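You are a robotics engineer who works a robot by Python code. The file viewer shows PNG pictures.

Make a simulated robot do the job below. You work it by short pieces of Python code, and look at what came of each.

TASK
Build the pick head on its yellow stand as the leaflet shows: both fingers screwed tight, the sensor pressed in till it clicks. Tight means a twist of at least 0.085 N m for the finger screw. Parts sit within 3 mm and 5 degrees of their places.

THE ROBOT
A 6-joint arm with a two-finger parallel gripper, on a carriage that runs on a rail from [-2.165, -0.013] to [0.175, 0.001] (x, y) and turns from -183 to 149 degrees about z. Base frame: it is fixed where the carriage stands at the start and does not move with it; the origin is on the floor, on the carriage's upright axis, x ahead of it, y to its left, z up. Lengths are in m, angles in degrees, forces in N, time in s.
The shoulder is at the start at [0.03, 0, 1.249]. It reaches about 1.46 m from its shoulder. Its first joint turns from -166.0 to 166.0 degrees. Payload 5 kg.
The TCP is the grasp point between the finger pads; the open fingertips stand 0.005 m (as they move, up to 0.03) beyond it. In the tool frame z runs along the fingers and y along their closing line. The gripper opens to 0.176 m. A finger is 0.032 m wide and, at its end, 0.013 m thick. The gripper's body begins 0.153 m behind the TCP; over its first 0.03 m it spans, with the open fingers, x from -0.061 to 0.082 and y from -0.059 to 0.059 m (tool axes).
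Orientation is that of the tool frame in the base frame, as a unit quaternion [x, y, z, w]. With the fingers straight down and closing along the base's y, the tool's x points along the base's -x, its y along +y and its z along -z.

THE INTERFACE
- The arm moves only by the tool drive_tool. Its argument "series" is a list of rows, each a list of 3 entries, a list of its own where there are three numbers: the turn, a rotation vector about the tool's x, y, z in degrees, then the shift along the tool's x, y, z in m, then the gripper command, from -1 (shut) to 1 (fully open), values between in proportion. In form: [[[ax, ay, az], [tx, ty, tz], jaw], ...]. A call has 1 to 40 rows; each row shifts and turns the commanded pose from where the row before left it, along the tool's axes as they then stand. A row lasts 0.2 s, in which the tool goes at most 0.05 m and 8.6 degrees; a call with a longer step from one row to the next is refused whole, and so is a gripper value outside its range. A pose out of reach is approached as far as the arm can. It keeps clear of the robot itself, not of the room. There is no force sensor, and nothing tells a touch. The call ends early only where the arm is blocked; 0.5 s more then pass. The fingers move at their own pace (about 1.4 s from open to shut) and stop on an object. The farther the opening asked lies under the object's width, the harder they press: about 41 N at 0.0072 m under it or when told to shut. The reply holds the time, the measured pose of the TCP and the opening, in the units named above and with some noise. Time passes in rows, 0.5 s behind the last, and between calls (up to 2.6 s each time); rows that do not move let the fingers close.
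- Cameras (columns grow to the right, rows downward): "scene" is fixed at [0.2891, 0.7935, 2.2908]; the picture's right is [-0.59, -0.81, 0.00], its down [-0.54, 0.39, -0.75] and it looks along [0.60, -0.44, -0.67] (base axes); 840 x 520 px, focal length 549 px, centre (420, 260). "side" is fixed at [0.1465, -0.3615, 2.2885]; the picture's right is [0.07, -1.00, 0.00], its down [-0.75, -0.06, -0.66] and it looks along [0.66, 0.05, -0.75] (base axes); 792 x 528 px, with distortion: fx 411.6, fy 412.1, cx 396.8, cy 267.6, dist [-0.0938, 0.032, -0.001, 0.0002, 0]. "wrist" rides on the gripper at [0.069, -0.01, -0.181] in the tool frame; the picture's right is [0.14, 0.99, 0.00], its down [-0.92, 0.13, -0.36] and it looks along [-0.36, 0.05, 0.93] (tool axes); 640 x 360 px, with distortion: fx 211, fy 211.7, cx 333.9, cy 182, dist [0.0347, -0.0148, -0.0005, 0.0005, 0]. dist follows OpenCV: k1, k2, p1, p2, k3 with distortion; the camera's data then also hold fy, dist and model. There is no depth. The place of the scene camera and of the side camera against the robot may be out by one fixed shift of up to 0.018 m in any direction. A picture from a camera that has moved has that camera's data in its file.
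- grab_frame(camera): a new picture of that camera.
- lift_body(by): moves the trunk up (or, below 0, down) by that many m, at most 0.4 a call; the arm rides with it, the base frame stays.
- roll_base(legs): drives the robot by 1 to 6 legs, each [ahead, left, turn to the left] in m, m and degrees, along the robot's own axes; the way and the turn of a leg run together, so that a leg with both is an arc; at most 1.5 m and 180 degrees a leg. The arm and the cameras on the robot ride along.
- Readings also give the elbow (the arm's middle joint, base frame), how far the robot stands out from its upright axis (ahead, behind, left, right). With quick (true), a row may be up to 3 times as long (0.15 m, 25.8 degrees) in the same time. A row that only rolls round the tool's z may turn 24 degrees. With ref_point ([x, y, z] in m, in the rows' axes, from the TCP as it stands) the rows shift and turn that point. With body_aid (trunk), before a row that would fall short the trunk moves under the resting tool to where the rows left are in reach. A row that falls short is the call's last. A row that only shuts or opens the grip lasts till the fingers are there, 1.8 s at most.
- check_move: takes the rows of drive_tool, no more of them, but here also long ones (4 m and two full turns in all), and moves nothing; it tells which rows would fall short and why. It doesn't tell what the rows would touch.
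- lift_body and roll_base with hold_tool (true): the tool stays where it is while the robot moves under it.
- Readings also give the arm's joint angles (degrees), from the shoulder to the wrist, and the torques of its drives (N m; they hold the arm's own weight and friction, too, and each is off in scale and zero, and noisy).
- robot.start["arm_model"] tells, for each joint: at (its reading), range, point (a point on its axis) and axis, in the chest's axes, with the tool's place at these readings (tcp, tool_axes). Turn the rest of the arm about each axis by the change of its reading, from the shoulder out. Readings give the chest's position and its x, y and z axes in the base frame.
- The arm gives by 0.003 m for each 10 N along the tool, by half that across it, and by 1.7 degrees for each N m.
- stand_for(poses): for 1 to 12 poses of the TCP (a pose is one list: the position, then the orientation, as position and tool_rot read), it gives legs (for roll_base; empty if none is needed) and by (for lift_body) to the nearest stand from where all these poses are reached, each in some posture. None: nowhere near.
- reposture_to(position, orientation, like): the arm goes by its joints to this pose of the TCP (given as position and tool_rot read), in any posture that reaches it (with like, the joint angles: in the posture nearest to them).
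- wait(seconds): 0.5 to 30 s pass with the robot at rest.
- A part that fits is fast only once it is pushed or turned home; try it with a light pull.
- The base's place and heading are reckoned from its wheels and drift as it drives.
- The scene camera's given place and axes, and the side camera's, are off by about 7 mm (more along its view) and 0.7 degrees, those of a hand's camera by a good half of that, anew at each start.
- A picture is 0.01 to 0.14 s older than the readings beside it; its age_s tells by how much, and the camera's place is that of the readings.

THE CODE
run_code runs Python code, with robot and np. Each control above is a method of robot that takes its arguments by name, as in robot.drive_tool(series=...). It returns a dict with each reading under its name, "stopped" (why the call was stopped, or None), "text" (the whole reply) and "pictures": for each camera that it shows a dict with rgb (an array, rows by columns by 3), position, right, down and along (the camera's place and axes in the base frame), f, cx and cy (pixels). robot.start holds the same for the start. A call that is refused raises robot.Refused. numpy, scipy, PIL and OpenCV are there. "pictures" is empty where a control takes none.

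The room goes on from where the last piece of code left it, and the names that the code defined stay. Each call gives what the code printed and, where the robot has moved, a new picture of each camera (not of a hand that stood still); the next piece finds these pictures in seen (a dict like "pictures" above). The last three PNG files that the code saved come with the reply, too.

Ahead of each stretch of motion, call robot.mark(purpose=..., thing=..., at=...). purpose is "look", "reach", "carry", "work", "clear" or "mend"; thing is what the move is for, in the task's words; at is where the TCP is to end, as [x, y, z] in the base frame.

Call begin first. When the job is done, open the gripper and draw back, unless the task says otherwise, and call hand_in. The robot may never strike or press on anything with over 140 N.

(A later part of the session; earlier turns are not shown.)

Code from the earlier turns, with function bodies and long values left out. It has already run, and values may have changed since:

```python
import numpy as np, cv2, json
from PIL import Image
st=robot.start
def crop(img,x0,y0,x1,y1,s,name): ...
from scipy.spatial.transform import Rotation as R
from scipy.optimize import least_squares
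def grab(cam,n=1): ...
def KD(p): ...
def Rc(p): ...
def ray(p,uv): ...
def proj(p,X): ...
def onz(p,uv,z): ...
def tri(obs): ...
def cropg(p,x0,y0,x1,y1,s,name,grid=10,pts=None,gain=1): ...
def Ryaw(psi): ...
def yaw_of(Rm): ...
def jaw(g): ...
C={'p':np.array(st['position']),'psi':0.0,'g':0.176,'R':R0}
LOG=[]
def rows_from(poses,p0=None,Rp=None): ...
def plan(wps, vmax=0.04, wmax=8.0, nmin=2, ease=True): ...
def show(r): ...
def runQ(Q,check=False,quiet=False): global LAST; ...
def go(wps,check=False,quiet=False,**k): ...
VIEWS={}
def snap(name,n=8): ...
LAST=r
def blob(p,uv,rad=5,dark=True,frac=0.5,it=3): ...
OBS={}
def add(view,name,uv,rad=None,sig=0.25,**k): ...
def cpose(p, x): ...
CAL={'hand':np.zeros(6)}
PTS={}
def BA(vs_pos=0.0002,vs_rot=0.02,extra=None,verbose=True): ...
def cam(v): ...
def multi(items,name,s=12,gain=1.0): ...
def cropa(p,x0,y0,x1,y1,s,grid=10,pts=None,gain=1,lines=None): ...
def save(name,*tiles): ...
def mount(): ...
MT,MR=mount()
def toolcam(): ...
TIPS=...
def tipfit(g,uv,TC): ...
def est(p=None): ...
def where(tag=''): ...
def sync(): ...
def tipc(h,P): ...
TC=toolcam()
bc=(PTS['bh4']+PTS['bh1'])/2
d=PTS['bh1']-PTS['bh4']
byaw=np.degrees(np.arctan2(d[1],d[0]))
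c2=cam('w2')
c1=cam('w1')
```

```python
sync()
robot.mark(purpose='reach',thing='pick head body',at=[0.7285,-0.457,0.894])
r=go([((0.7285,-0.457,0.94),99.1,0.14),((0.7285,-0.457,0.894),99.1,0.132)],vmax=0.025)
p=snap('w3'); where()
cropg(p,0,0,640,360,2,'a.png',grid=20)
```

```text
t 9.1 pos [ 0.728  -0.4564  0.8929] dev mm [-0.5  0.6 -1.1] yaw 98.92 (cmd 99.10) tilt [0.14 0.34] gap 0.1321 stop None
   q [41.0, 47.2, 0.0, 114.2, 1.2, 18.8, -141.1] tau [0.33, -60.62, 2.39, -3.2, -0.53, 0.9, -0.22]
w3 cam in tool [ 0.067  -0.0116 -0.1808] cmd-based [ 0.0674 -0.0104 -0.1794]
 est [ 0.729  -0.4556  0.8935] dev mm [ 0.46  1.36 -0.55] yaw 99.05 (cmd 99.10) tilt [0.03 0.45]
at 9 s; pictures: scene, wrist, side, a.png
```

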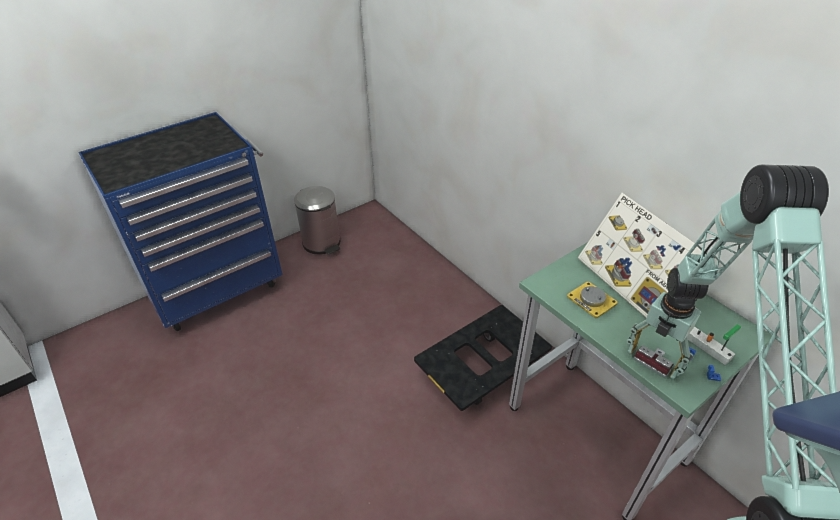

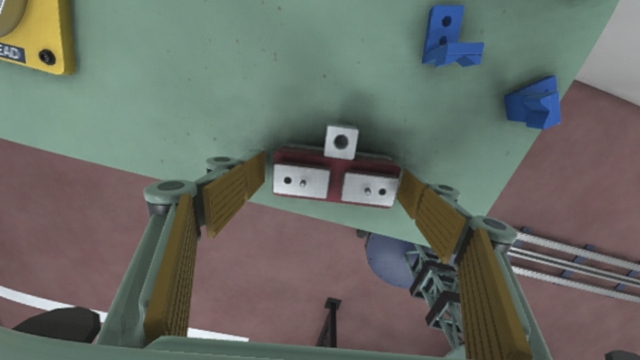

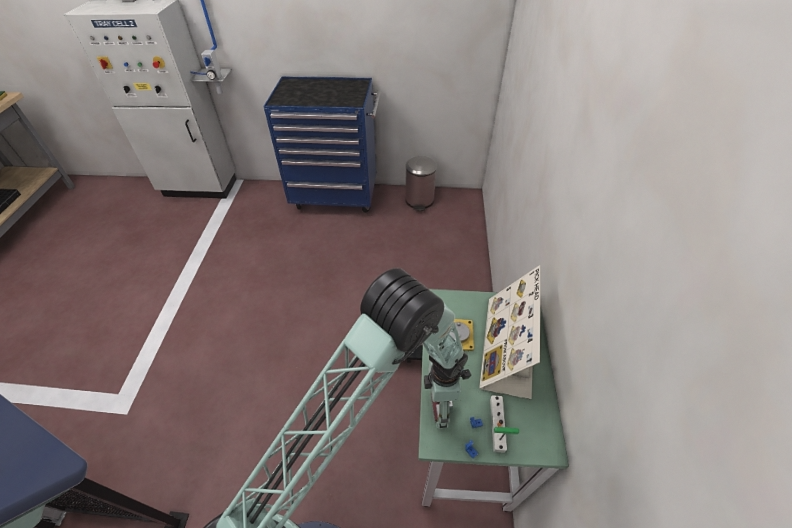

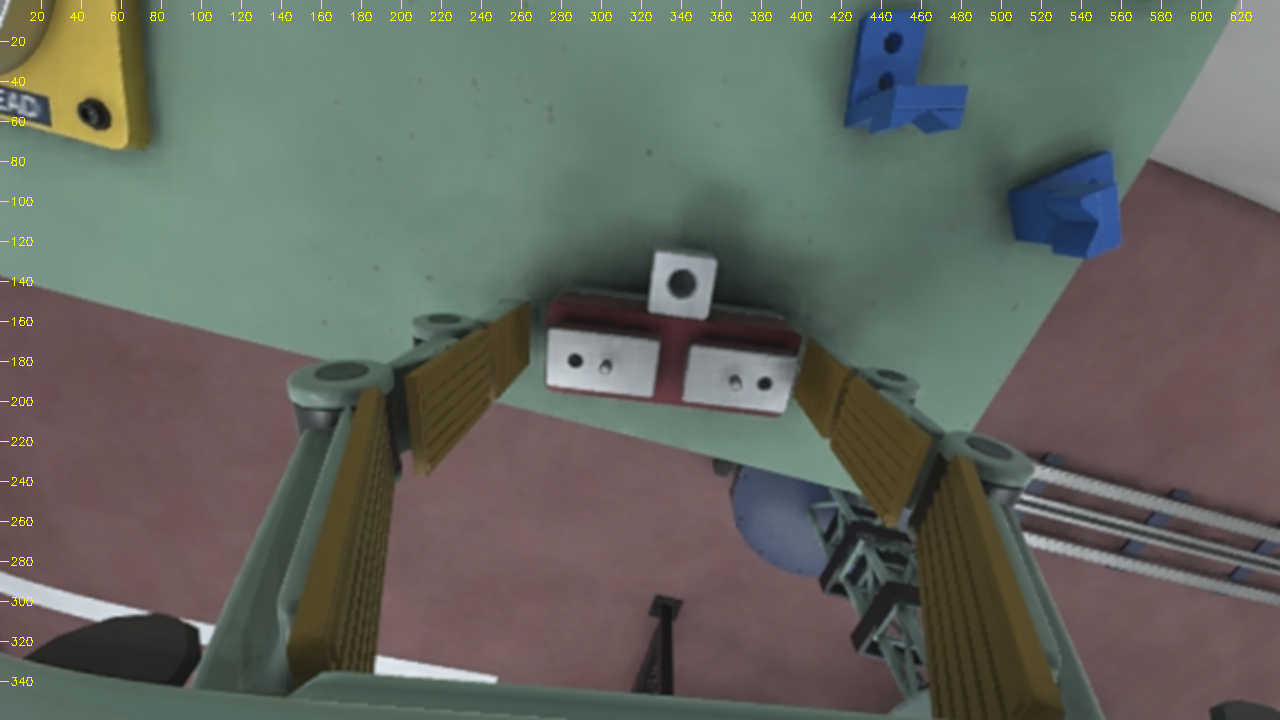

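```python
def autoadd(view,names,rads,sig=0.25,maxd=3.0,**k):
    c=cam(view); o=c['position']
    for n,rr in zip(names,rads):
        uv=proj(c,PTS[n]); dist=(PTS[n]-o)@c['along']; rad=rr*211/dist
        if not(rad<uv[0]<640-rad and rad<uv[1]<360-rad): print('out',n); continue
        u2=blob(VIEWS[view],uv,rad,**k); print(n,np.round(uv,1),np.round(u2-uv,2))
        if np.linalg.norm(u2-uv)<maxd: OBS[(view,n)]=(u2,sig)
autoadd('w3',['bB','bh4','bh1','A_o','st_FR'],[.010,.006,.006,.0055,.009],maxd=4)
ZT=0.8628
def specks(view,thr=3.5):
    p=VIEWS[view]; f=p['f32']; g=f.mean(2)
    green=((f[...,1]>f[...,0]*1.1)&(f[...,1]>f[...,2]*1.05)&(f[...,1]<f[...,0]*1.5)&(g>60)).astype(np.uint8)
    green=cv2.erode(green,np.ones((9,9)))
    d=cv2.GaussianBlur(g,(0,0),3)-cv2.GaussianBlur(g,(0,0),.8)
    loc=cv2.GaussianBlur(np.abs(d),(0,0),4)
    mx=(d==cv2.dilate(d,np.ones((7,7))))&(d>thr)&(green>0)&(d>3.2*loc)
    out=[]
    for y,x in zip(*np.nonzero(mx)):
        if x<5 or y<5 or x>634 or y>354: continue
        w=np.clip(d[y-3:y+4,x-3:x+4]-0.3*d[y,x],0,None); Y,X=np.mgrid[y-3:y+4,x-3:x+4]
        out.append(((w*X).sum()/w.sum(),(w*Y).sum()/w.sum()))
    out=np.array(out)
    if len(out)==0: return out,out
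    P=onz(cam(view),out,ZT); ok=(P[:,0]>.555)&(P[:,0]<1.26)&(P[:,1]<-.402)&(P[:,1]>-.88)
    return out[ok],P[ok]
SP={}
def addspecks(view,tol=0.003,thr=3.0):
    uv,P=specks(view,thr); k=0
    for u,X in zip(uv,P):
        best=None
        for n,Y in SP.items():
            Y=PTS.get(n,Y)
            if np.linalg.norm((X-Y)[:2])<tol and (view,n) not in OBS: best=n
        if best is None: best='s%d'%len(SP); SP[best]=X
        else: k+=1
        OBS[(view,best)]=(u,0.3)
    print(view,len(uv),'specks',k,'matched')
for v in ['w2','w3','w1']: addspecks(v,thr=2.0)
BA(extra=tipc)
```

```text
bB [340.  140.6] [0.64 0.9 ]
bh4 [381.6 190.4] [0.28 0.99]
bh1 [286.8 179. ] [0.46 0.87]
A_o [445.5  20.1] [0.52 1.01]
st_FR [46.6 55.4] [0.42 1.2 ]
w2 37 specks 0 matched
w3 37 specks 28 matched
w1 13 specks 9 matched
cost 17.9 hand mm [-0.42 -0.26  1.03] +- [0.67 0.48 0.26] deg [-0.04  0.39  0.49] +- [0.07 0.11 0.19]
D rms 0.06 [-5.77  2.09 -3.04] [-0.192 -0.142  0.004] []
S rms 0.09 [ -8.12   2.44 -11.05] [0.394 0.567 0.845] []
w0 rms 0.10 [ 0.59  0.04 -0.22] [-0.023  0.056 -0.102] []
w1 rms 0.12 [-0.06 -0.05  0.05] [ 0.005 -0.002  0.006] []
w2 rms 0.09 [0.1  0.47 0.03] [-0.016  0.008 -0.008] []
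w3 rms 0.07 [-0.09 -0.28 -0.06] [ 0.009 -0.007  0.004] []
rack_n [ 0.5925 -0.6643  0.894 ] [0.8 0.6 0.8]
bB [ 0.7339 -0.4913  0.8971] [0.5 0.5 0.9]
bh4 [ 0.6887 -0.4631  0.9089] [0.4 0.4 0.7]
bh1 [ 0.7678 -0.4504  0.9088] [0.5 0.6 0.9]
A_o [ 0.6806 -0.5988  0.8709] [0.7 0.5 0.8]
A_i [ 0.6767 -0.5864  0.8708] [0.7 0.5 0.9]
B_o [ 0.5734 -0.5764  0.8705] [0.7 0.6 1.6]
st_BR [ 0.9801 -0.5805  0.8743] [1.7 1.2 1.6]
st_FR [ 0.9799 -0.4845  0.8742] [1.1 1.1 1.1]
st_FL [ 1.0954 -0.484   0.8744] [1.9 1.5 1.7]
rack_f [ 0.7644 -0.6631  0.894 ] [1.5 1.7 2.5]
st_BL [ 1.0954 -0.5794  0.8748] [2.5 2.2 3.1]
bc1 [ 0.7228 -0.5052  0.8966] [0.7 0.7 1.7]
bc2 [ 0.7487 -0.5007  0.8967] [0.7 0.7 1.8]
j4a [ 0.6787 -0.4772  0.907 ] [0.6 0.7 1.5]
j4b [ 0.6751 -0.4519  0.9072] [0.6 0.8 1.5]
j4c [ 0.72   -0.4454  0.9095] [0.6 0.9 1.6]
j4d [ 0.7243 -0.4706  0.9085] [0.7 0.8 1.6]
j1a [ 0.7365 -0.4686  0.9081] [0.7 0.8 1.7]
j1b [ 0.7325 -0.4428  0.9078] [0.7 0.9 1.7]
j1c [ 0.7773 -0.4361  0.9093] [0.8 1.  1.8]
j1d [ 0.7814 -0.461   0.9088] [0.8 0.9 1.8]
s2 [ 0.9057 -0.5699  0.8634] [1.2 1.  1.7]
s8 [ 0.809  -0.5716  0.8631] [0.8 0.7 1.3]
s9 [ 0.6373 -0.6204  0.8638] [1.3 0.9 2. ]
s10 [ 0.9335 -0.5326  0.8628] [1.3 1.  1.6]
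s12 [ 0.8052 -0.5619  0.8635] [0.9 0.8 2.7]
s13 [ 0.647  -0.6038  0.863 ] [1.3 0.9 2.4]
s14 [ 0.7388 -0.5711  0.8619] [0.7 0.9 3.8]
s15 [ 0.8597 -0.5337  0.8631] [1.2 0.8 2.2]
s16 [ 0.8382 -0.5399  0.8631] [0.9 0.7 1.4]
s17 [ 0.8165 -0.5399  0.8626] [1.  0.7 2.9]
s18 [ 0.8919 -0.5159  0.8638] [1.3 0.9 1.9]
s19 [ 0.8348 -0.532   0.8667] [1.1 0.7 2.5]
s20 [ 0.8054 -0.5392  0.8674] [1.1 0.7 3.6]
s21 [ 0.7364 -0.5551  0.8604] [0.7 0.8 5.1]
s22 [ 0.8219 -0.527   0.8626] [1.1 0.7 3. ]
s23 [ 0.8618 -0.5125  0.8624] [1.2 0.8 2.3]
s24 [ 0.762  -0.5364  0.8621] [0.6 0.5 1.3]
s25 [ 0.8289 -0.5144  0.8629] [1.1 0.7 2.9]
s26 [ 0.8743 -0.4989  0.8638] [1.3 0.8 2.2]
s27 [ 0.6943 -0.5349  0.8624] [2.1 0.6 7.9]
s28 [ 0.8106 -0.4957  0.8612] [1.1 0.8 3.8]
s29 [ 0.6179 -0.5458  0.8633] [2.  0.5 3.4]
s30 [ 0.6785 -0.522   0.8635] [2.7 0.4 8.2]
s31 [ 0.8736 -0.4503  0.8637] [1.1 1.  1.7]
s32 [ 0.8956 -0.4382  0.8625] [1.4 1.2 2.1]
s33 [ 0.8499 -0.4524  0.8623] [0.9 0.9 1.7]
s34 [ 0.884  -0.4394  0.8657] [1.3 1.1 2.2]
s35 [ 0.6357 -0.5033  0.8629] [0.6 0.4 1. ]
s36 [ 0.5673 -0.5214  0.8628] [0.6 0.5 0.9]
s39 [ 0.8061 -0.5365  0.8615] [0.8 0.7 1.6]
at 9 s; pictures: none, as the robot has not moved
```

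```python
def grip(g,n=1):
    global LAST
    r=robot.drive_tool(series=[[[0,0,0],[0,0,0],jaw(g)]]*n); C['g']=g; LAST=r; LOG.append((dict(C),{k:v for k,v in r.items() if k!='pictures'})); show(r); return r
r=grip(0.094)
p=snap('w4'); where()
save('a.png',cropa(VIEWS['w3'],240,115,430,220,6)); save('b.png',cropa(p,240,115,430,220,6))
```

```text
t 9.8 pos [ 0.7277 -0.4562  0.8931] dev mm [-0.8  0.8 -0.9] yaw 98.92 (cmd 99.10) tilt [0.14 0.34] gap 0.1099 stop None
   q [41.0, 47.2, 0.0, 114.3, 1.2, 18.8, -141.1] tau [0.34, -60.34, 1.47, -5.53, -0.39, 0.79, 0.1]
w4 cam in tool [ 0.0671 -0.0116 -0.1808] cmd-based [ 0.0672 -0.0101 -0.1796]
 est [ 0.7287 -0.4555  0.8937] dev mm [ 0.16  1.47 -0.34] yaw 99.05 (cmd 99.10) tilt [0.03 0.46]
at 10 s; pictures: scene, wrist, side, a.png, b.png
```

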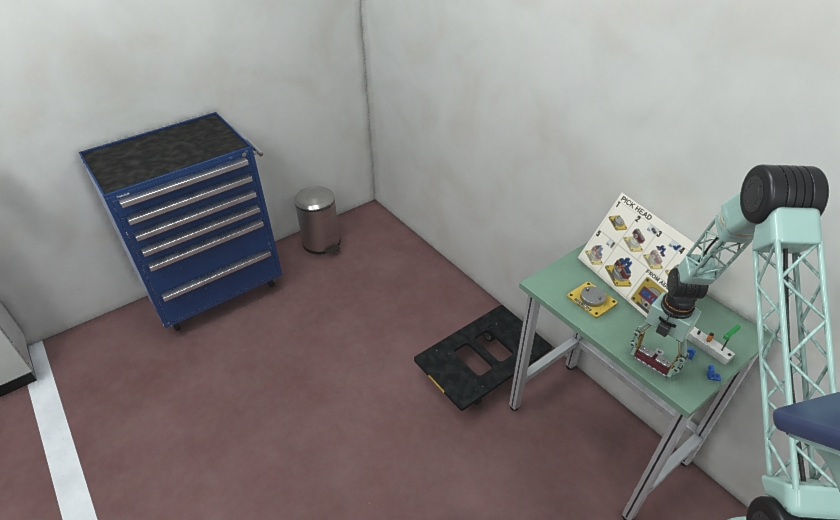

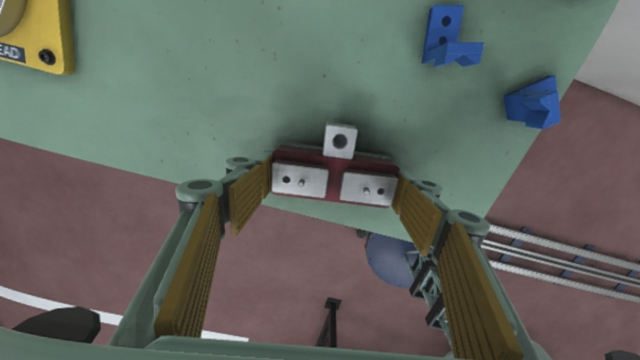

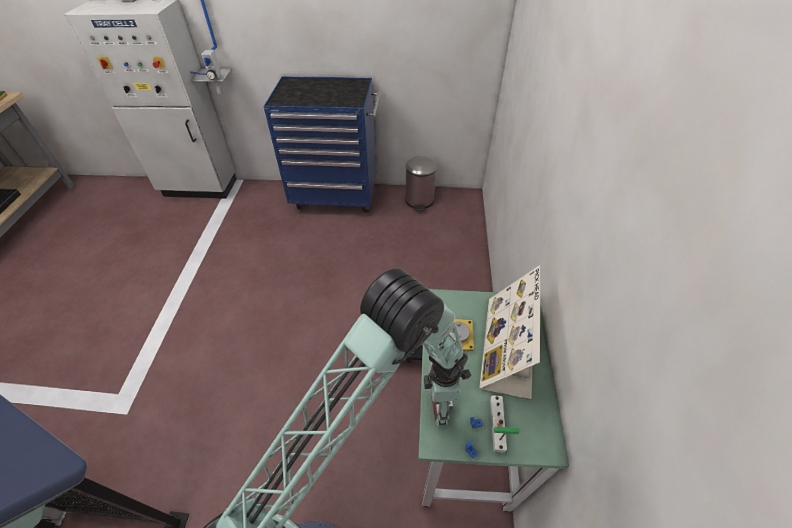

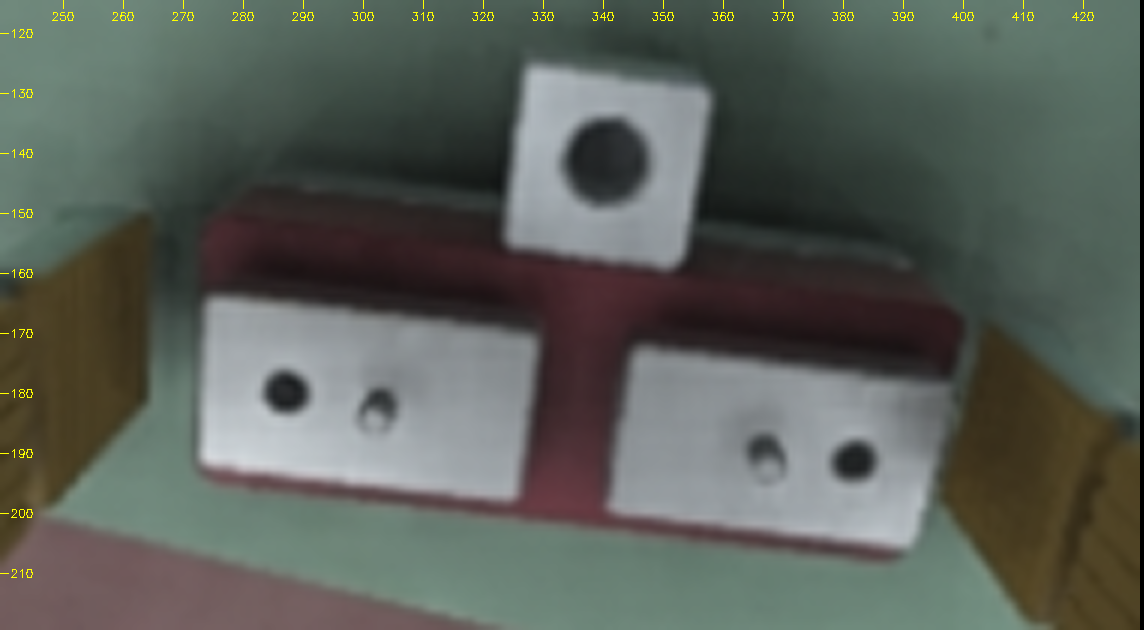

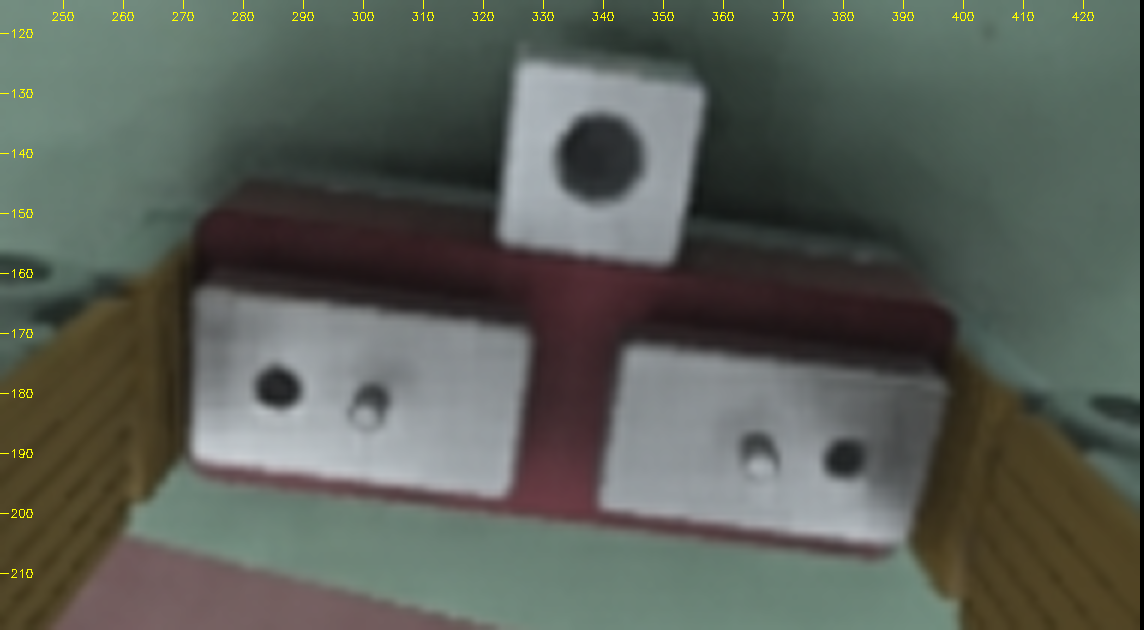

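```python
uv3,_=specks('w3',2.0); uv4,_=specks('w4',2.0)
dd=[(b-a) for a in uv3 for b in uv4 if np.linalg.norm(a-b)<2]; print('image shift w3->w4',np.mean(dd,0),len(dd))
c=cam('w3'); c4=cam('w4'); X=PTS['s24']; print('predicted',proj(cpose(VIEWS['w4'],CAL['hand']),X)-proj(cpose(VIEWS['w3'],CAL['hand']),X))
robot.mark(purpose='carry',thing='pick head body',at=[1.038,-0.532,0.924])
wps=[((0.733,-0.456,0.945),97,0.094),((0.79,-0.455,0.972),60,0.094),((1.005,-0.455,0.972),-90,0.094)]
go(wps,check=True)
r=go(wps)
p=snap('w5'); where()
cropg(p,0,0,640,360,2,'a.png',grid=20)
```

```text
image shift w3->w4 [-0.228 -0.228] 37
predicted [-0.2841 -0.2235]
27 rows: every row is in reach
t 16.3 pos [ 1.0038 -0.4548  0.9715] dev mm [-1.2  0.2 -0.5] yaw -90.00 (cmd -90.00) tilt [0.49 0.16] gap 0.1099 stop None
   q [29.7, 53.8, 0.0, 79.8, 0.5, 46.1, 60.0] tau [0.61, -75.07, 1.71, -14.94, -0.4, 0.84, 0.08]
w5 cam in tool [ 0.0681 -0.0094 -0.1813] cmd-based [ 0.0678 -0.0121 -0.1809]
 est [ 1.0044 -0.454   0.9724] dev mm [-0.55  1.02  0.36] yaw -90.01 (cmd -90.00) tilt [0.47 0.15]
at 16 s; pictures: scene, wrist, side, a.png
```

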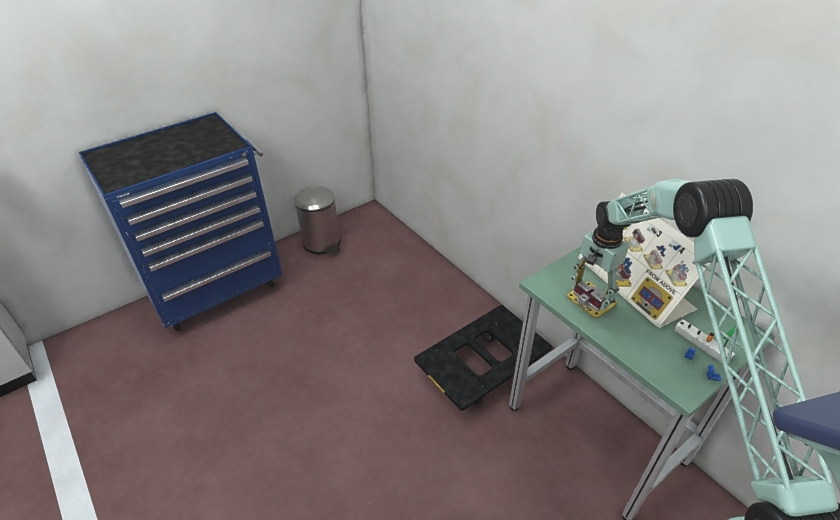

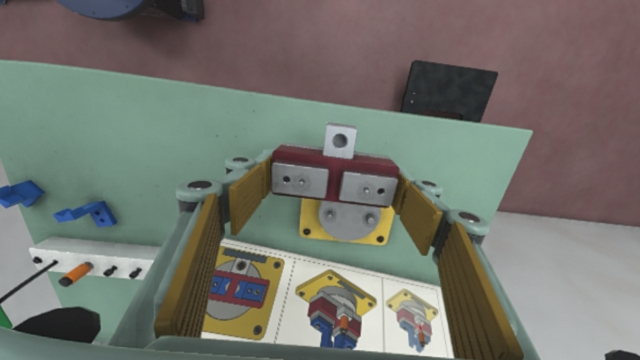

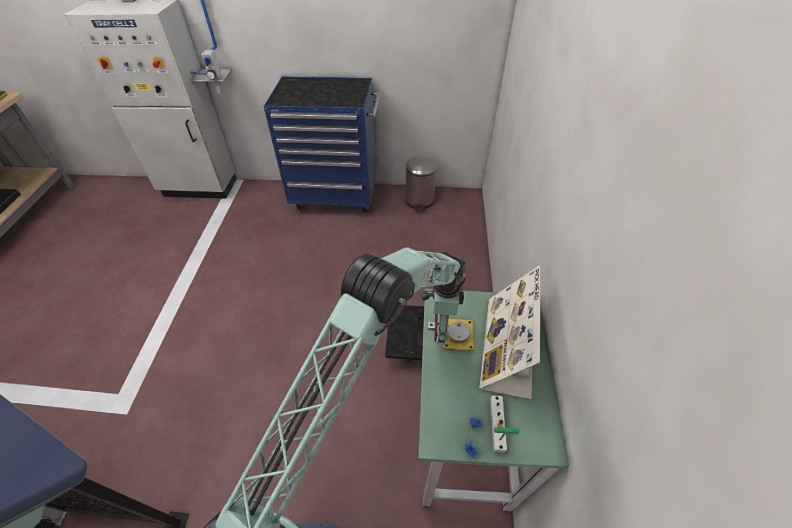

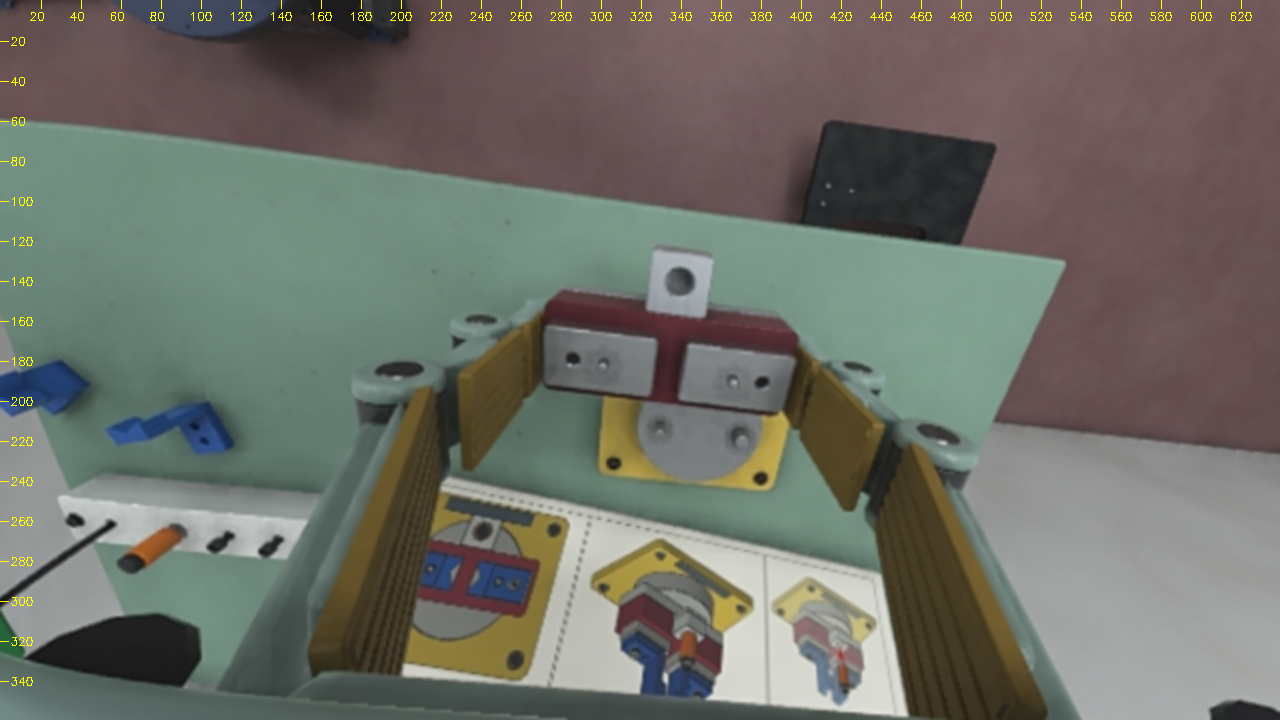

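```python
p=VIEWS['w5']
a=cropa(p,200,235,460,360,5,grid=0,gain=1.2); Image.fromarray(a[::-1,::-1]).save('a.png')
save('b.png',cropa(p,290,190,400,250,11))
save('c.png',cropa(p,0,170,160,300,8))
```

```text
at 16 s; pictures: a.png, b.png, c.png
```

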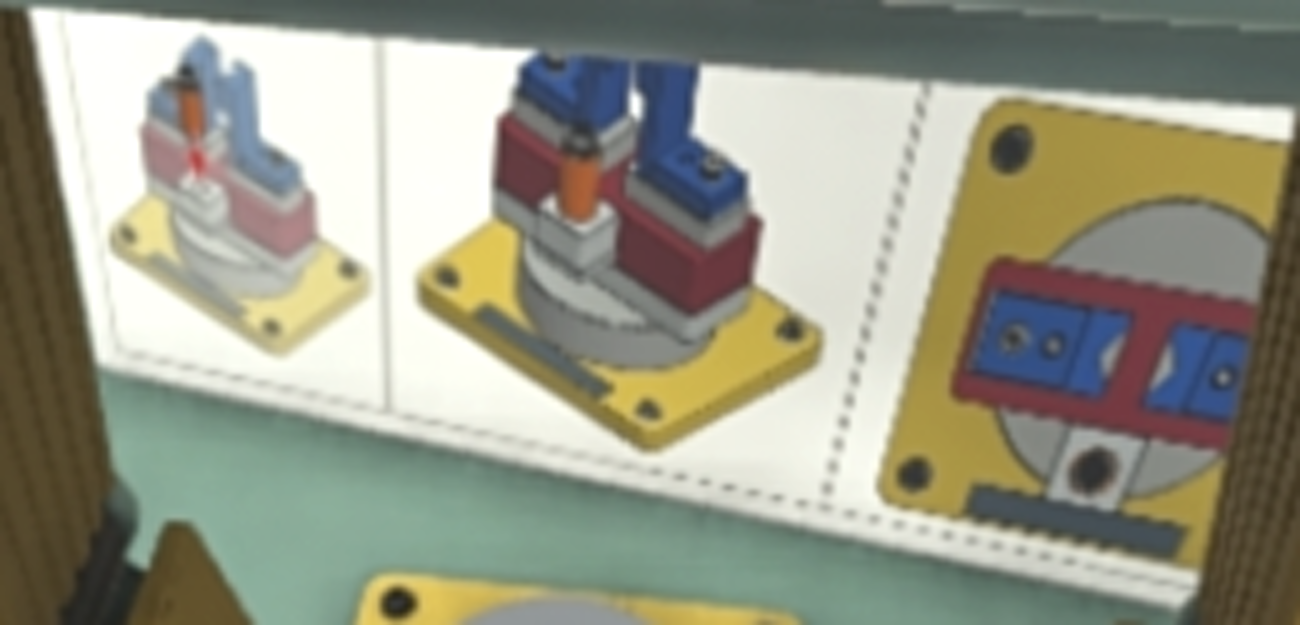

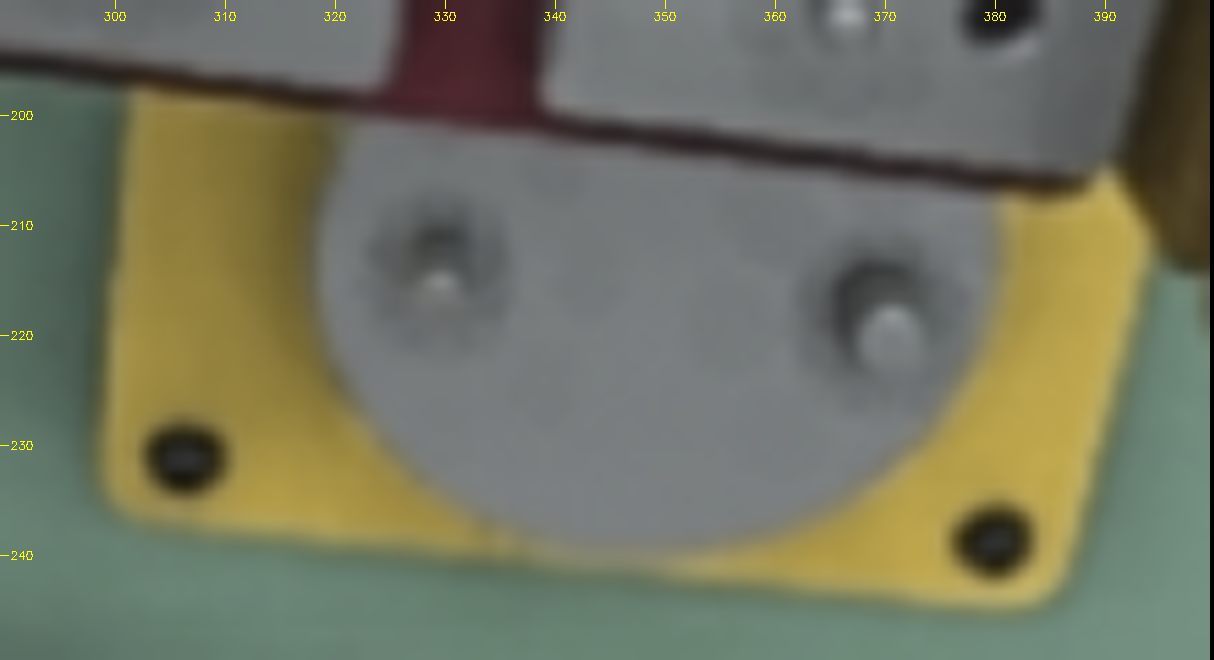

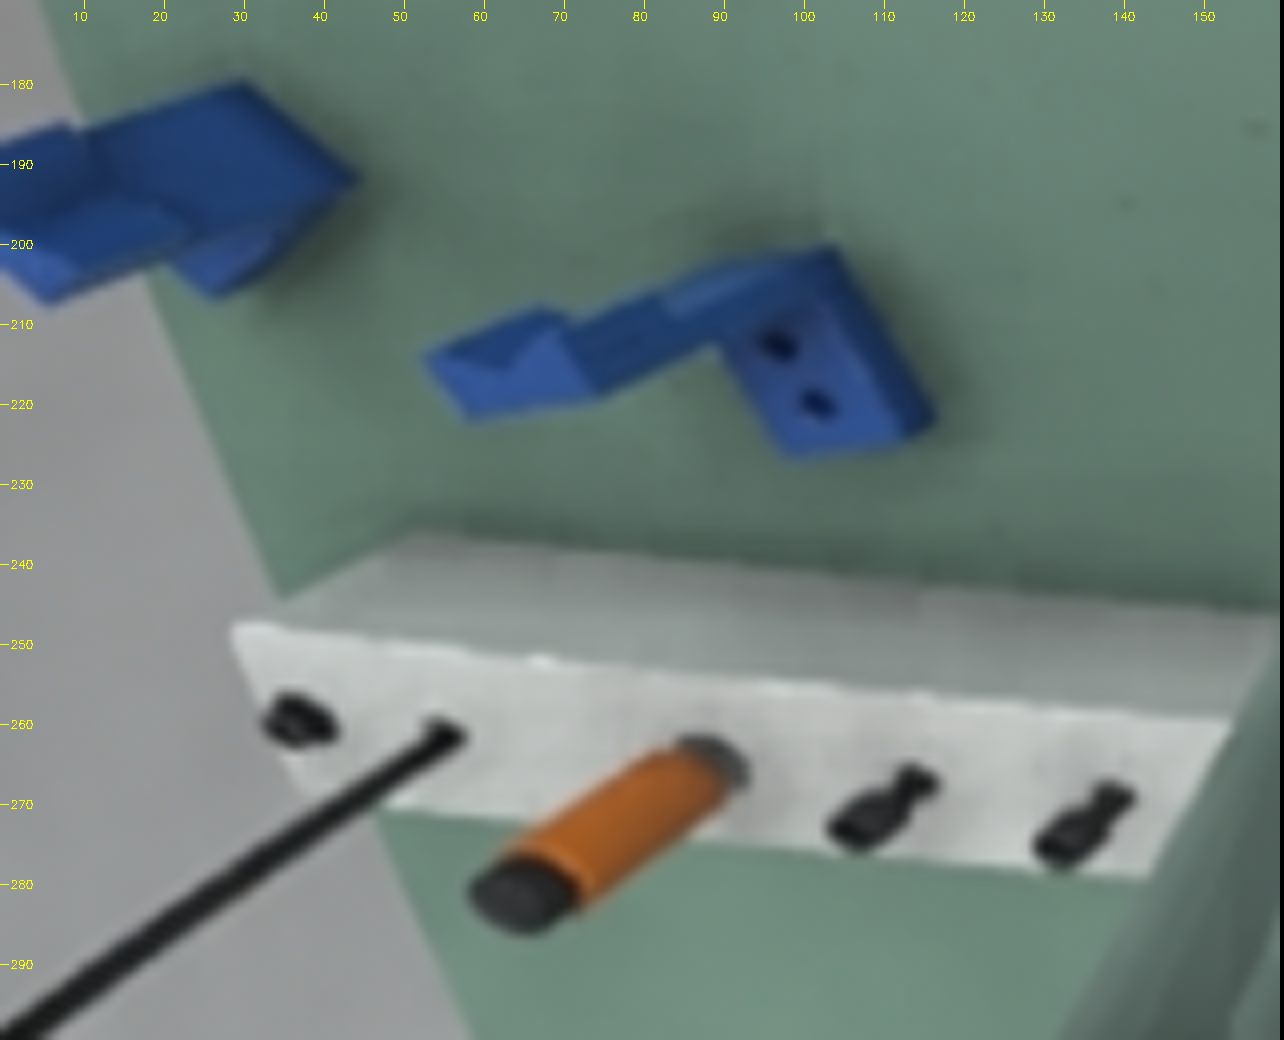

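```python
autoadd('w5',['st_BR','st_BL','rack_n'],[.009,.009,.011],maxd=4)
add('w5','A_i',(96.8,212.6),None,.35); add('w5','A_o',(101.8,220),None,.35)
addspecks('w5',thr=2.0)
for v,a,b in [('w1',(181,298.6),(165,312.7)),('w2',(85.8,22),(31.5,8)),('w5',(329.7,215.6),(370.5,220.6))]:
    add(v,'pinN',a,None,.5); add(v,'pinF',b,None,.5)
add('w1','tabc',(411.6,186),None,.6); 
add('w1','keyhole',(264.5,94),None,.6); add('w2','keyhole',(507.3,5),None,.6); add('w5','keyhole',(55.2,261.3),None,.5)
add('w1','scr1top',(207.5,154.2),None,.4); add('w5','scr1top',(132,275.3),None,.4); add('w1','scr2top',(222.5,137.8),None,.4); add('w5','scr2top',(106.6,273),None,.4)
add('w1','senstop',(232.3,120.5),None,.4); add('w5','senstop',(64.6,281.9),None,.4)
BA(extra=tipc,vs_pos=.0004,vs_rot=.04,verbose=False)
for n in PTS:
    if not(n[0]=='s' and n[1].isdigit()): print(n,PTS[n])
TC=toolcam(); print(TC['position'])
```

```text
st_BR [306.2 231.6] [ 0.12 -0.44]
st_BL [379.4 238.9] [ 0.39 -0.15]
rack_n [ 37.7 260.4] [-0.77 -0.5 ]
w5 16 specks 11 matched
cost 24.9 hand mm [-0.5  -0.3   1.01] +- [0.44 0.38 0.24] deg [-0.06  0.43  0.41] +- [0.07 0.06 0.11]
D rms 0.07 [-6.04  3.12 -3.48] [-0.157 -0.163 -0.079] []
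S rms 0.09 [ -5.84   2.95 -13.35] [0.387 0.467 0.78 ] []
w0 rms 0.08 [ 0.07 -0.11 -0.39] [-0.013 -0.007 -0.151] []
w1 rms 0.20 [-0.17 -0.08  0.05] [ 0.006 -0.012  0.036] [('pinF', [-1.0, 0.2])]
w2 rms 0.10 [ 0.11  0.54 -0.06] [-0.019  0.004 -0.007] []
w3 rms 0.07 [-0.1  -0.22 -0.1 ] [ 0.009 -0.015  0.02 ] []
w5 rms 0.14 [-0.02 -0.05  0.17] [-0.     0.02  -0.047] []
rack_n [ 0.5928 -0.6644  0.8942]
bB [ 0.7339 -0.4912  0.8973]
bh4 [ 0.6887 -0.4631  0.909 ]
bh1 [ 0.7678 -0.4503  0.9089]
A_o [ 0.6808 -0.5988  0.8709]
A_i [ 0.6769 -0.5864  0.8709]
B_o [ 0.5736 -0.5764  0.8705]
st_BR [ 0.9806 -0.58    0.8741]
st_FR [ 0.9799 -0.4841  0.8743]
st_FL [ 1.0956 -0.4834  0.8743]
rack_f [ 0.7648 -0.663   0.8941]
st_BL [ 1.0965 -0.5792  0.8744]
bc1 [ 0.7228 -0.5052  0.8968]
bc2 [ 0.7487 -0.5006  0.8969]
j4a [ 0.6787 -0.4772  0.9072]
j4b [ 0.6751 -0.4519  0.9074]
j4c [ 0.7199 -0.4453  0.9097]
j4d [ 0.7242 -0.4705  0.9087]
j1a [ 0.7365 -0.4685  0.9084]
j1b [ 0.7324 -0.4427  0.908 ]
j1c [ 0.7771 -0.436   0.9095]
j1d [ 0.7813 -0.4609  0.9091]
pinN [ 1.0107 -0.5313  0.9031]
pinF [ 1.0666 -0.5313  0.903 ]
keyhole [ 0.6191 -0.6636  0.8932]
scr1top [ 0.7386 -0.6636  0.905 ]
scr2top [ 0.7037 -0.6635  0.9049]
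senstop [ 0.667  -0.6641  0.9254]
[ 0.0671 -0.0106 -0.1794]
at 16 s; pictures: none, as the robot has not moved
```

```python
def samp(img,uv):
    uv=np.asarray(uv,np.float32); sh=uv.shape[:-1]
    o=cv2.remap(img.astype(np.float32),uv[...,0].reshape(sh[0],-1),uv[...,1].reshape(sh[0],-1),cv2.INTER_CUBIC,borderMode=cv2.BORDER_REPLICATE)
    return o
# flange rim: colour edge between the grey top and what lies beyond
rim={'w5':[(318.3,212),(319.3,220),(323,227.5),(330,234.5),(340,239),(350,240),(360,238.2),(370,233),(377,225),(380.3,215)],
     'w2':[(30.5,15),(35,30),(42,42),(52,52.5),(65,60.5),(80,65),(98,62),(107,54),(112.5,40),(111,20),(106,5)],
     'w1':[(160,286.7),(170,284.3),(180,285.7),(190,290.5),(197,298),(199.3,305),(190,315),(180,316.5),(170,315.5)]}
def f(x): return np.concatenate([np.linalg.norm(onz(cam(v),np.array(u),x[2])[:,:2]-x[:2],axis=1)-x[3] for v,u in rim.items()])
s=least_squares(f,[1.038,-.5317,.891,.04],x_scale=1e-3); print(s.x,np.round(s.fun*1e3,1))
FL=s.x
# body in the hand
hb={}
for v in ['w4','w5']:
    hb[v]=np.array([blob(VIEWS[v],u,rr) for u,rr in [((285.8,179.2),7),((380.4,190.7),7),((339.4,140.8),11)]]); print(v,hb[v].ravel())
c4=cpose(VIEWS['w4'],CAL['hand']); p4,R4=est(VIEWS['w4'])
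Pw=np.array([onz(c4,hb['w5'][0],.909),onz(c4,hb['w5'][1],.909),onz(c4,hb['w5'][2],.8972)]); print(Pw,np.linalg.norm(Pw[0]-Pw[1]))
bot=(Pw[0]+Pw[1])/2-[0,0,.046]
BT=R4.inv().apply(bot-p4); BX=R4.inv().apply(Pw[0]-Pw[1]); BZ=R4.inv().apply([0,0,1]); print('bottom centre in tool',BT,'axis',BX/np.linalg.norm(BX),'up',BZ)
print('bracket',R4.inv().apply(Pw[2]-p4))
```

```text
[ 1.0385 -0.5312  0.8926  0.0437] [-0.1 -0.3 -0.4 -0.1  0.1  0.2  0.4  0.7  0.4 -0.1 -1.  -0.8 -0.5 -0.4
 -0.6 -0.2  0.2  0.3  0.5  0.   0.  -0.8 -0.1 -0.1 -0.2 -0.1  1.3  0.
 -0.3  1.8]
w4 [285.7991 179.1179 380.7884 190.7573 339.4743 140.9114]
w5 [285.9936 178.6608 380.5334 190.631  339.7559 140.3327]
[[ 0.7685 -0.4507  0.909 ]
 [ 0.6895 -0.463   0.909 ]
 [ 0.7343 -0.4916  0.8972]] 0.07994975684493483
bottom centre in tool [ 0.0016 -0.0001  0.0306] axis [ 0.0035 -1.      0.0018] up [-0.0078 -0.0019 -1.    ]
bracket [ 0.0365  0.0001 -0.0038]
at 16 s; pictures: none, as the robot has not moved
```

```python
BT=np.array([0.0013,-0.0001,0.0313]); G=np.array([1.0385,-0.5314,0.892])
def held(off,tag=''):
    p,Rt=where(tag); X=p+Rt.apply(off); print('   held point',X); return X
r=go([((1.0388,-0.5335,0.958),-89.45,0.094),((1.0388,-0.5335,0.940),-89.45,0.094)],vmax=0.02)
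p=snap('w6'); X=held(BT); print((X-G)*1e3)
cropg(p,0,0,640,360,2,'a.png',grid=20)
```

```text
t 18.4 pos [ 1.0371 -0.5336  0.9389] dev mm [-1.7 -0.1 -1.1] yaw -89.68 (cmd -89.45) tilt [0.16 0.32] gap 0.1099 stop None
   q [32.6, 61.3, 0.0, 66.0, 0.4, 52.7, 56.8] tau [0.16, -79.41, 1.16, -14.84, -0.49, 0.96, -0.08]
w6 cam in tool [ 0.0711 -0.0074 -0.1808] cmd-based [ 0.07   -0.0093 -0.1801]
 est [ 1.0396 -0.53    0.9394] dev mm [ 0.78  3.52 -0.64] yaw -89.82 (cmd -89.45) tilt [0.15 0.27]
   held point [ 1.0396 -0.5285  0.9081]
[ 1.0632  2.8723 16.0661]
at 18 s; pictures: scene, wrist, side, a.png
```

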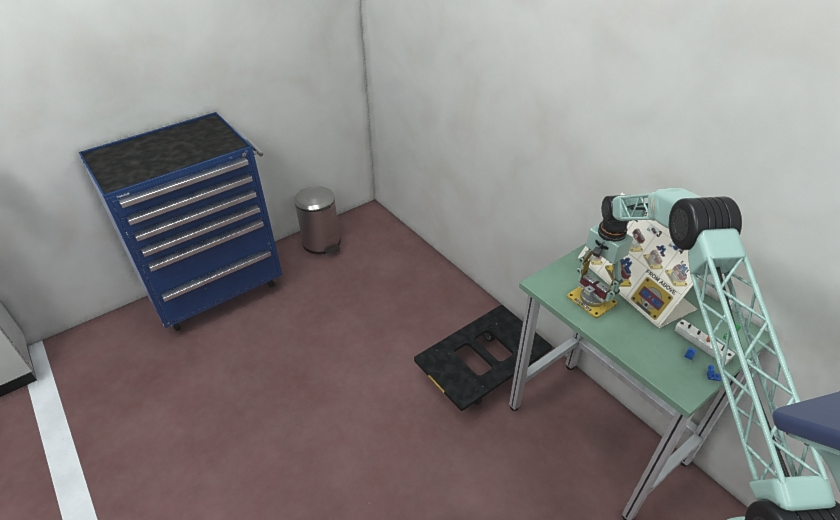

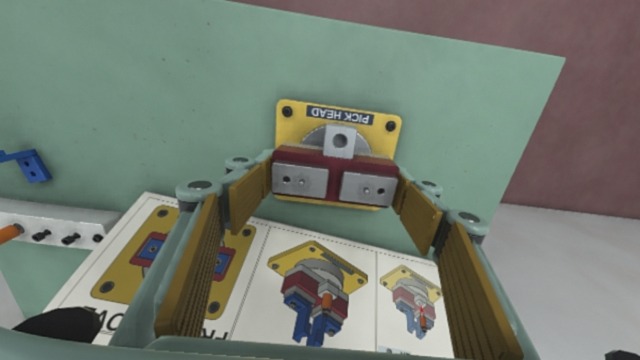

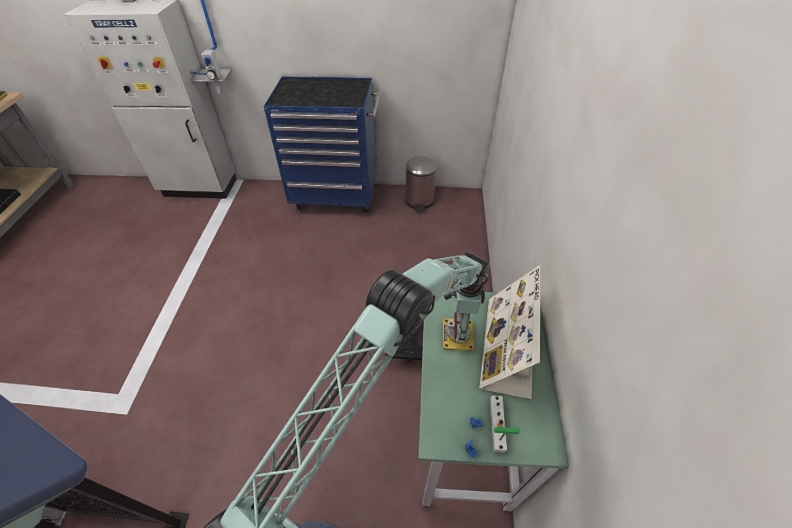

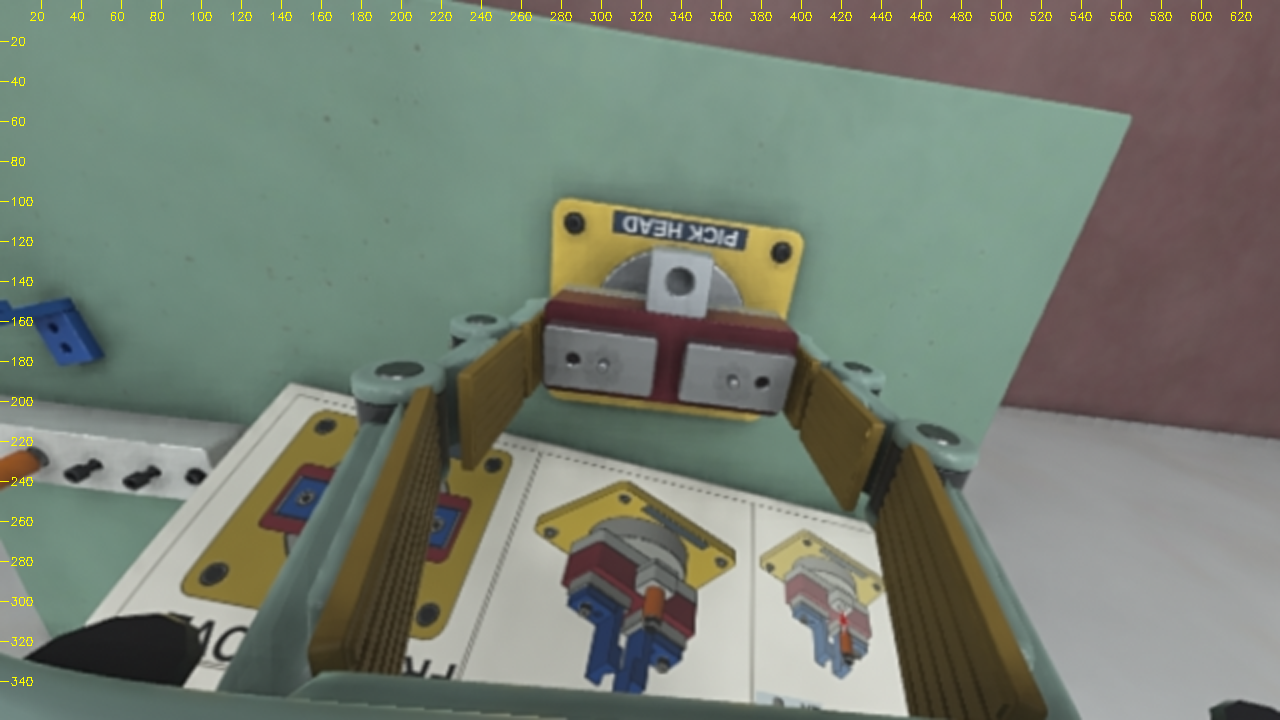

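```python
print(VIEWS['w6']['position'],seen['wrist']['position']); where()
q=grab('wrist',8); print(q['position'], np.abs(q['f32']-VIEWS['w6']['f32']).mean())
autoadd('w6',['st_FR','st_FL','rack_f'],[.009,.009,.012],maxd=6)
add('w6','A_i',(26.6,163.3),None,.5); add('w6','A_o',(32.6,173),None,.5)
def pnp(view,sp=0.004,sr=0.3):
    names=[n for (v,n) in OBS if v==view and n in PTS]
    P=np.array([PTS[n] for n in names]); U=np.array([OBS[(view,n)][0] for n in names]); S=np.array([OBS[(view,n)][1] for n in names])[:,None]
    f=lambda x:np.r_[((proj(cpose(cpose(VIEWS[view],x),CAL['hand']),P)-U)/S).ravel(),x[:3]/sp,x[3:]/np.radians(sr)]
    s=least_squares(f,np.zeros(6),x_scale=1e-3,loss='soft_l1',f_scale=2); CAL[view]=s.x
    print(view,len(names),'pts; shift (base) mm',np.round(Rc(VIEWS[view])@s.x[:3]*1e3,2),'rot (base) deg',np.round(np.degrees(Rc(VIEWS[view])@s.x[3:]),2),'rms',np.sqrt(((s.fun[:-6].reshape(-1,2)*S)**2).mean()).round(2))
pnp('w6'); addspecks('w6',thr=2.0); pnp('w6')
```

```text
[ 1.0288 -0.4636  1.1201] [ 1.0288 -0.4636  1.1201]
 est [ 1.0396 -0.53    0.9394] dev mm [ 0.78  3.52 -0.64] yaw -89.82 (cmd -89.45) tilt [0.15 0.27]
[ 1.0288 -0.4636  1.1201] 0.86736906
st_FR [284.9 113. ] [ 2.   -1.71]
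st_FL [387.8 127.1] [ 2.29 -1.31]
rack_f [ 97.4 239.4] [-0.19 -1.67]
w6 5 pts; shift (base) mm [-1.69 -2.85 -0.48] rot (base) deg [0.2  0.11 0.22] rms 0.18
w6 43 specks 31 matched
w6 27 pts; shift (base) mm [-1.99 -1.98 -0.8 ] rot (base) deg [0.02 0.01 0.22] rms 0.69
at 18 s; pictures: none, as the robot has not moved
```

```python
def prune(th=1.2):
    for (v,n) in list(OBS):
        if n in PTS and n[0]=='s' and n[1].isdigit():
            e=np.linalg.norm(proj(cam(v),PTS[n])-OBS[(v,n)][0])
            if e>th: print('drop',v,n,round(e,1)); del OBS[(v,n)]
prune(1.5); pnp('w6')
def tablec(h,P):
    z=np.array([X[2] for n,X in P.items() if n[0]=='s' and n[1].isdigit()])
    return np.r_[tipc(h,P),(z-z.mean())/.0003]
BA(extra=tablec,vs_pos=.002,vs_rot=.15,verbose=False)
for v in ['w1','w2','w3','w5','w6']:
    p=VIEWS[v]; pe,Re=est(p); pt,Rt=est(cpose(p,CAL[v]))
    print(v,'true-est',np.round((pt-pe)*1e3,2),np.round((Rt*Re.inv()).as_rotvec(degrees=True),2),'| true-reading',np.round((pt-p['tcp'])*1e3,2),np.round((Rt*p['Rt'].inv()).as_rotvec(degrees=True),2),'| true-cmd',np.round((pt-p['C']['p'])*1e3,2),p['last']['robot x, y, heading'],p['last']['chest position'])
```

```text
drop w6 s28 1.8
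drop w6 s39 1.8
drop w6 s19 3.8
w6 24 pts; shift (base) mm [-1.91 -2.11 -0.78] rot (base) deg [0.05 0.03 0.22] rms 0.31
cost 32.1 hand mm [-0.61 -0.44  0.96] +- [0.59 0.5  0.27] deg [-0.07  0.49  0.18] +- [0.1  0.11 0.22]
D rms 0.06 [-3.68  4.36 -2.36] [-0.13  -0.298 -0.228] []
S rms 0.10 [ -1.87   2.16 -14.97] [0.311 0.31  0.633] []
w0 rms 0.05 [-2.35  1.09 -0.28] [ 0.004 -0.02  -0.176] []
w1 rms 0.19 [-1.24  0.35  0.26] [0.009 0.022 0.121] [('pinF', [-1.0, 0.3])]
w2 rms 0.12 [-0.05  0.64 -0.11] [-0.031 -0.012  0.031] []
w3 rms 0.09 [-0.27 -0.17 -0.21] [-0.017 -0.022  0.069] []
w5 rms 0.11 [ 0.18 -0.95 -0.15] [-0.     0.001 -0.06 ] []
w6 rms 0.12 [-1.44  0.71  0.56] [ 0.018  0.013 -0.143] []
w1 true-est [ 1.12 -0.48 -0.13] [ 0.04  0.05 -0.11] | true-reading [ 1.57 -0.12 -0.06] [-0.01  0.05 -0.01] | true-cmd [ 1.77 -2.12  0.04] [0.1702, 0.0003, -0.1] [0.1697, 0.0002, 1.25]
w2 true-est [-0.09  0.66  0.37] [ 0.03  0.01 -0.03] | true-reading [ 1.01 -0.05  0.22] [ 0.06 -0.04  0.04] | true-cmd [ 1.11 -2.35  0.22] [0.1702, 0.0002, -0.1] [0.1696, 0.0, 1.2499]
w3 true-est [ 0.38 -0.07  0.15] [ 0.02  0.01 -0.07] | true-reading [1.34 0.69 0.71] [0.13 0.11 0.06] | true-cmd [ 0.84  1.29 -0.39] [0.1702, 0.0002, -0.1] [0.1698, 0.0, 1.25]
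w5 true-est [ 0.05  0.96 -0.2 ] [-0.    0.02  0.06] | true-reading [0.7  1.78 0.66] [-0.01  0.04  0.05] | true-cmd [-0.5   1.98  0.16] [0.1702, 0.0002, -0.1] [0.1697, -0.0001, 1.2499]
w6 true-est [-1.27 -1.   -0.29] [0.01 0.04 0.14] | true-reading [1.22 2.63 0.16] [-0.04  0.05 -0.01] | true-cmd [-0.48  2.53 -0.94] [0.1702, 0.0002, -0.1] [0.1699, -0.0001, 1.25]
at 18 s; pictures: none, as the robot has not moved
```

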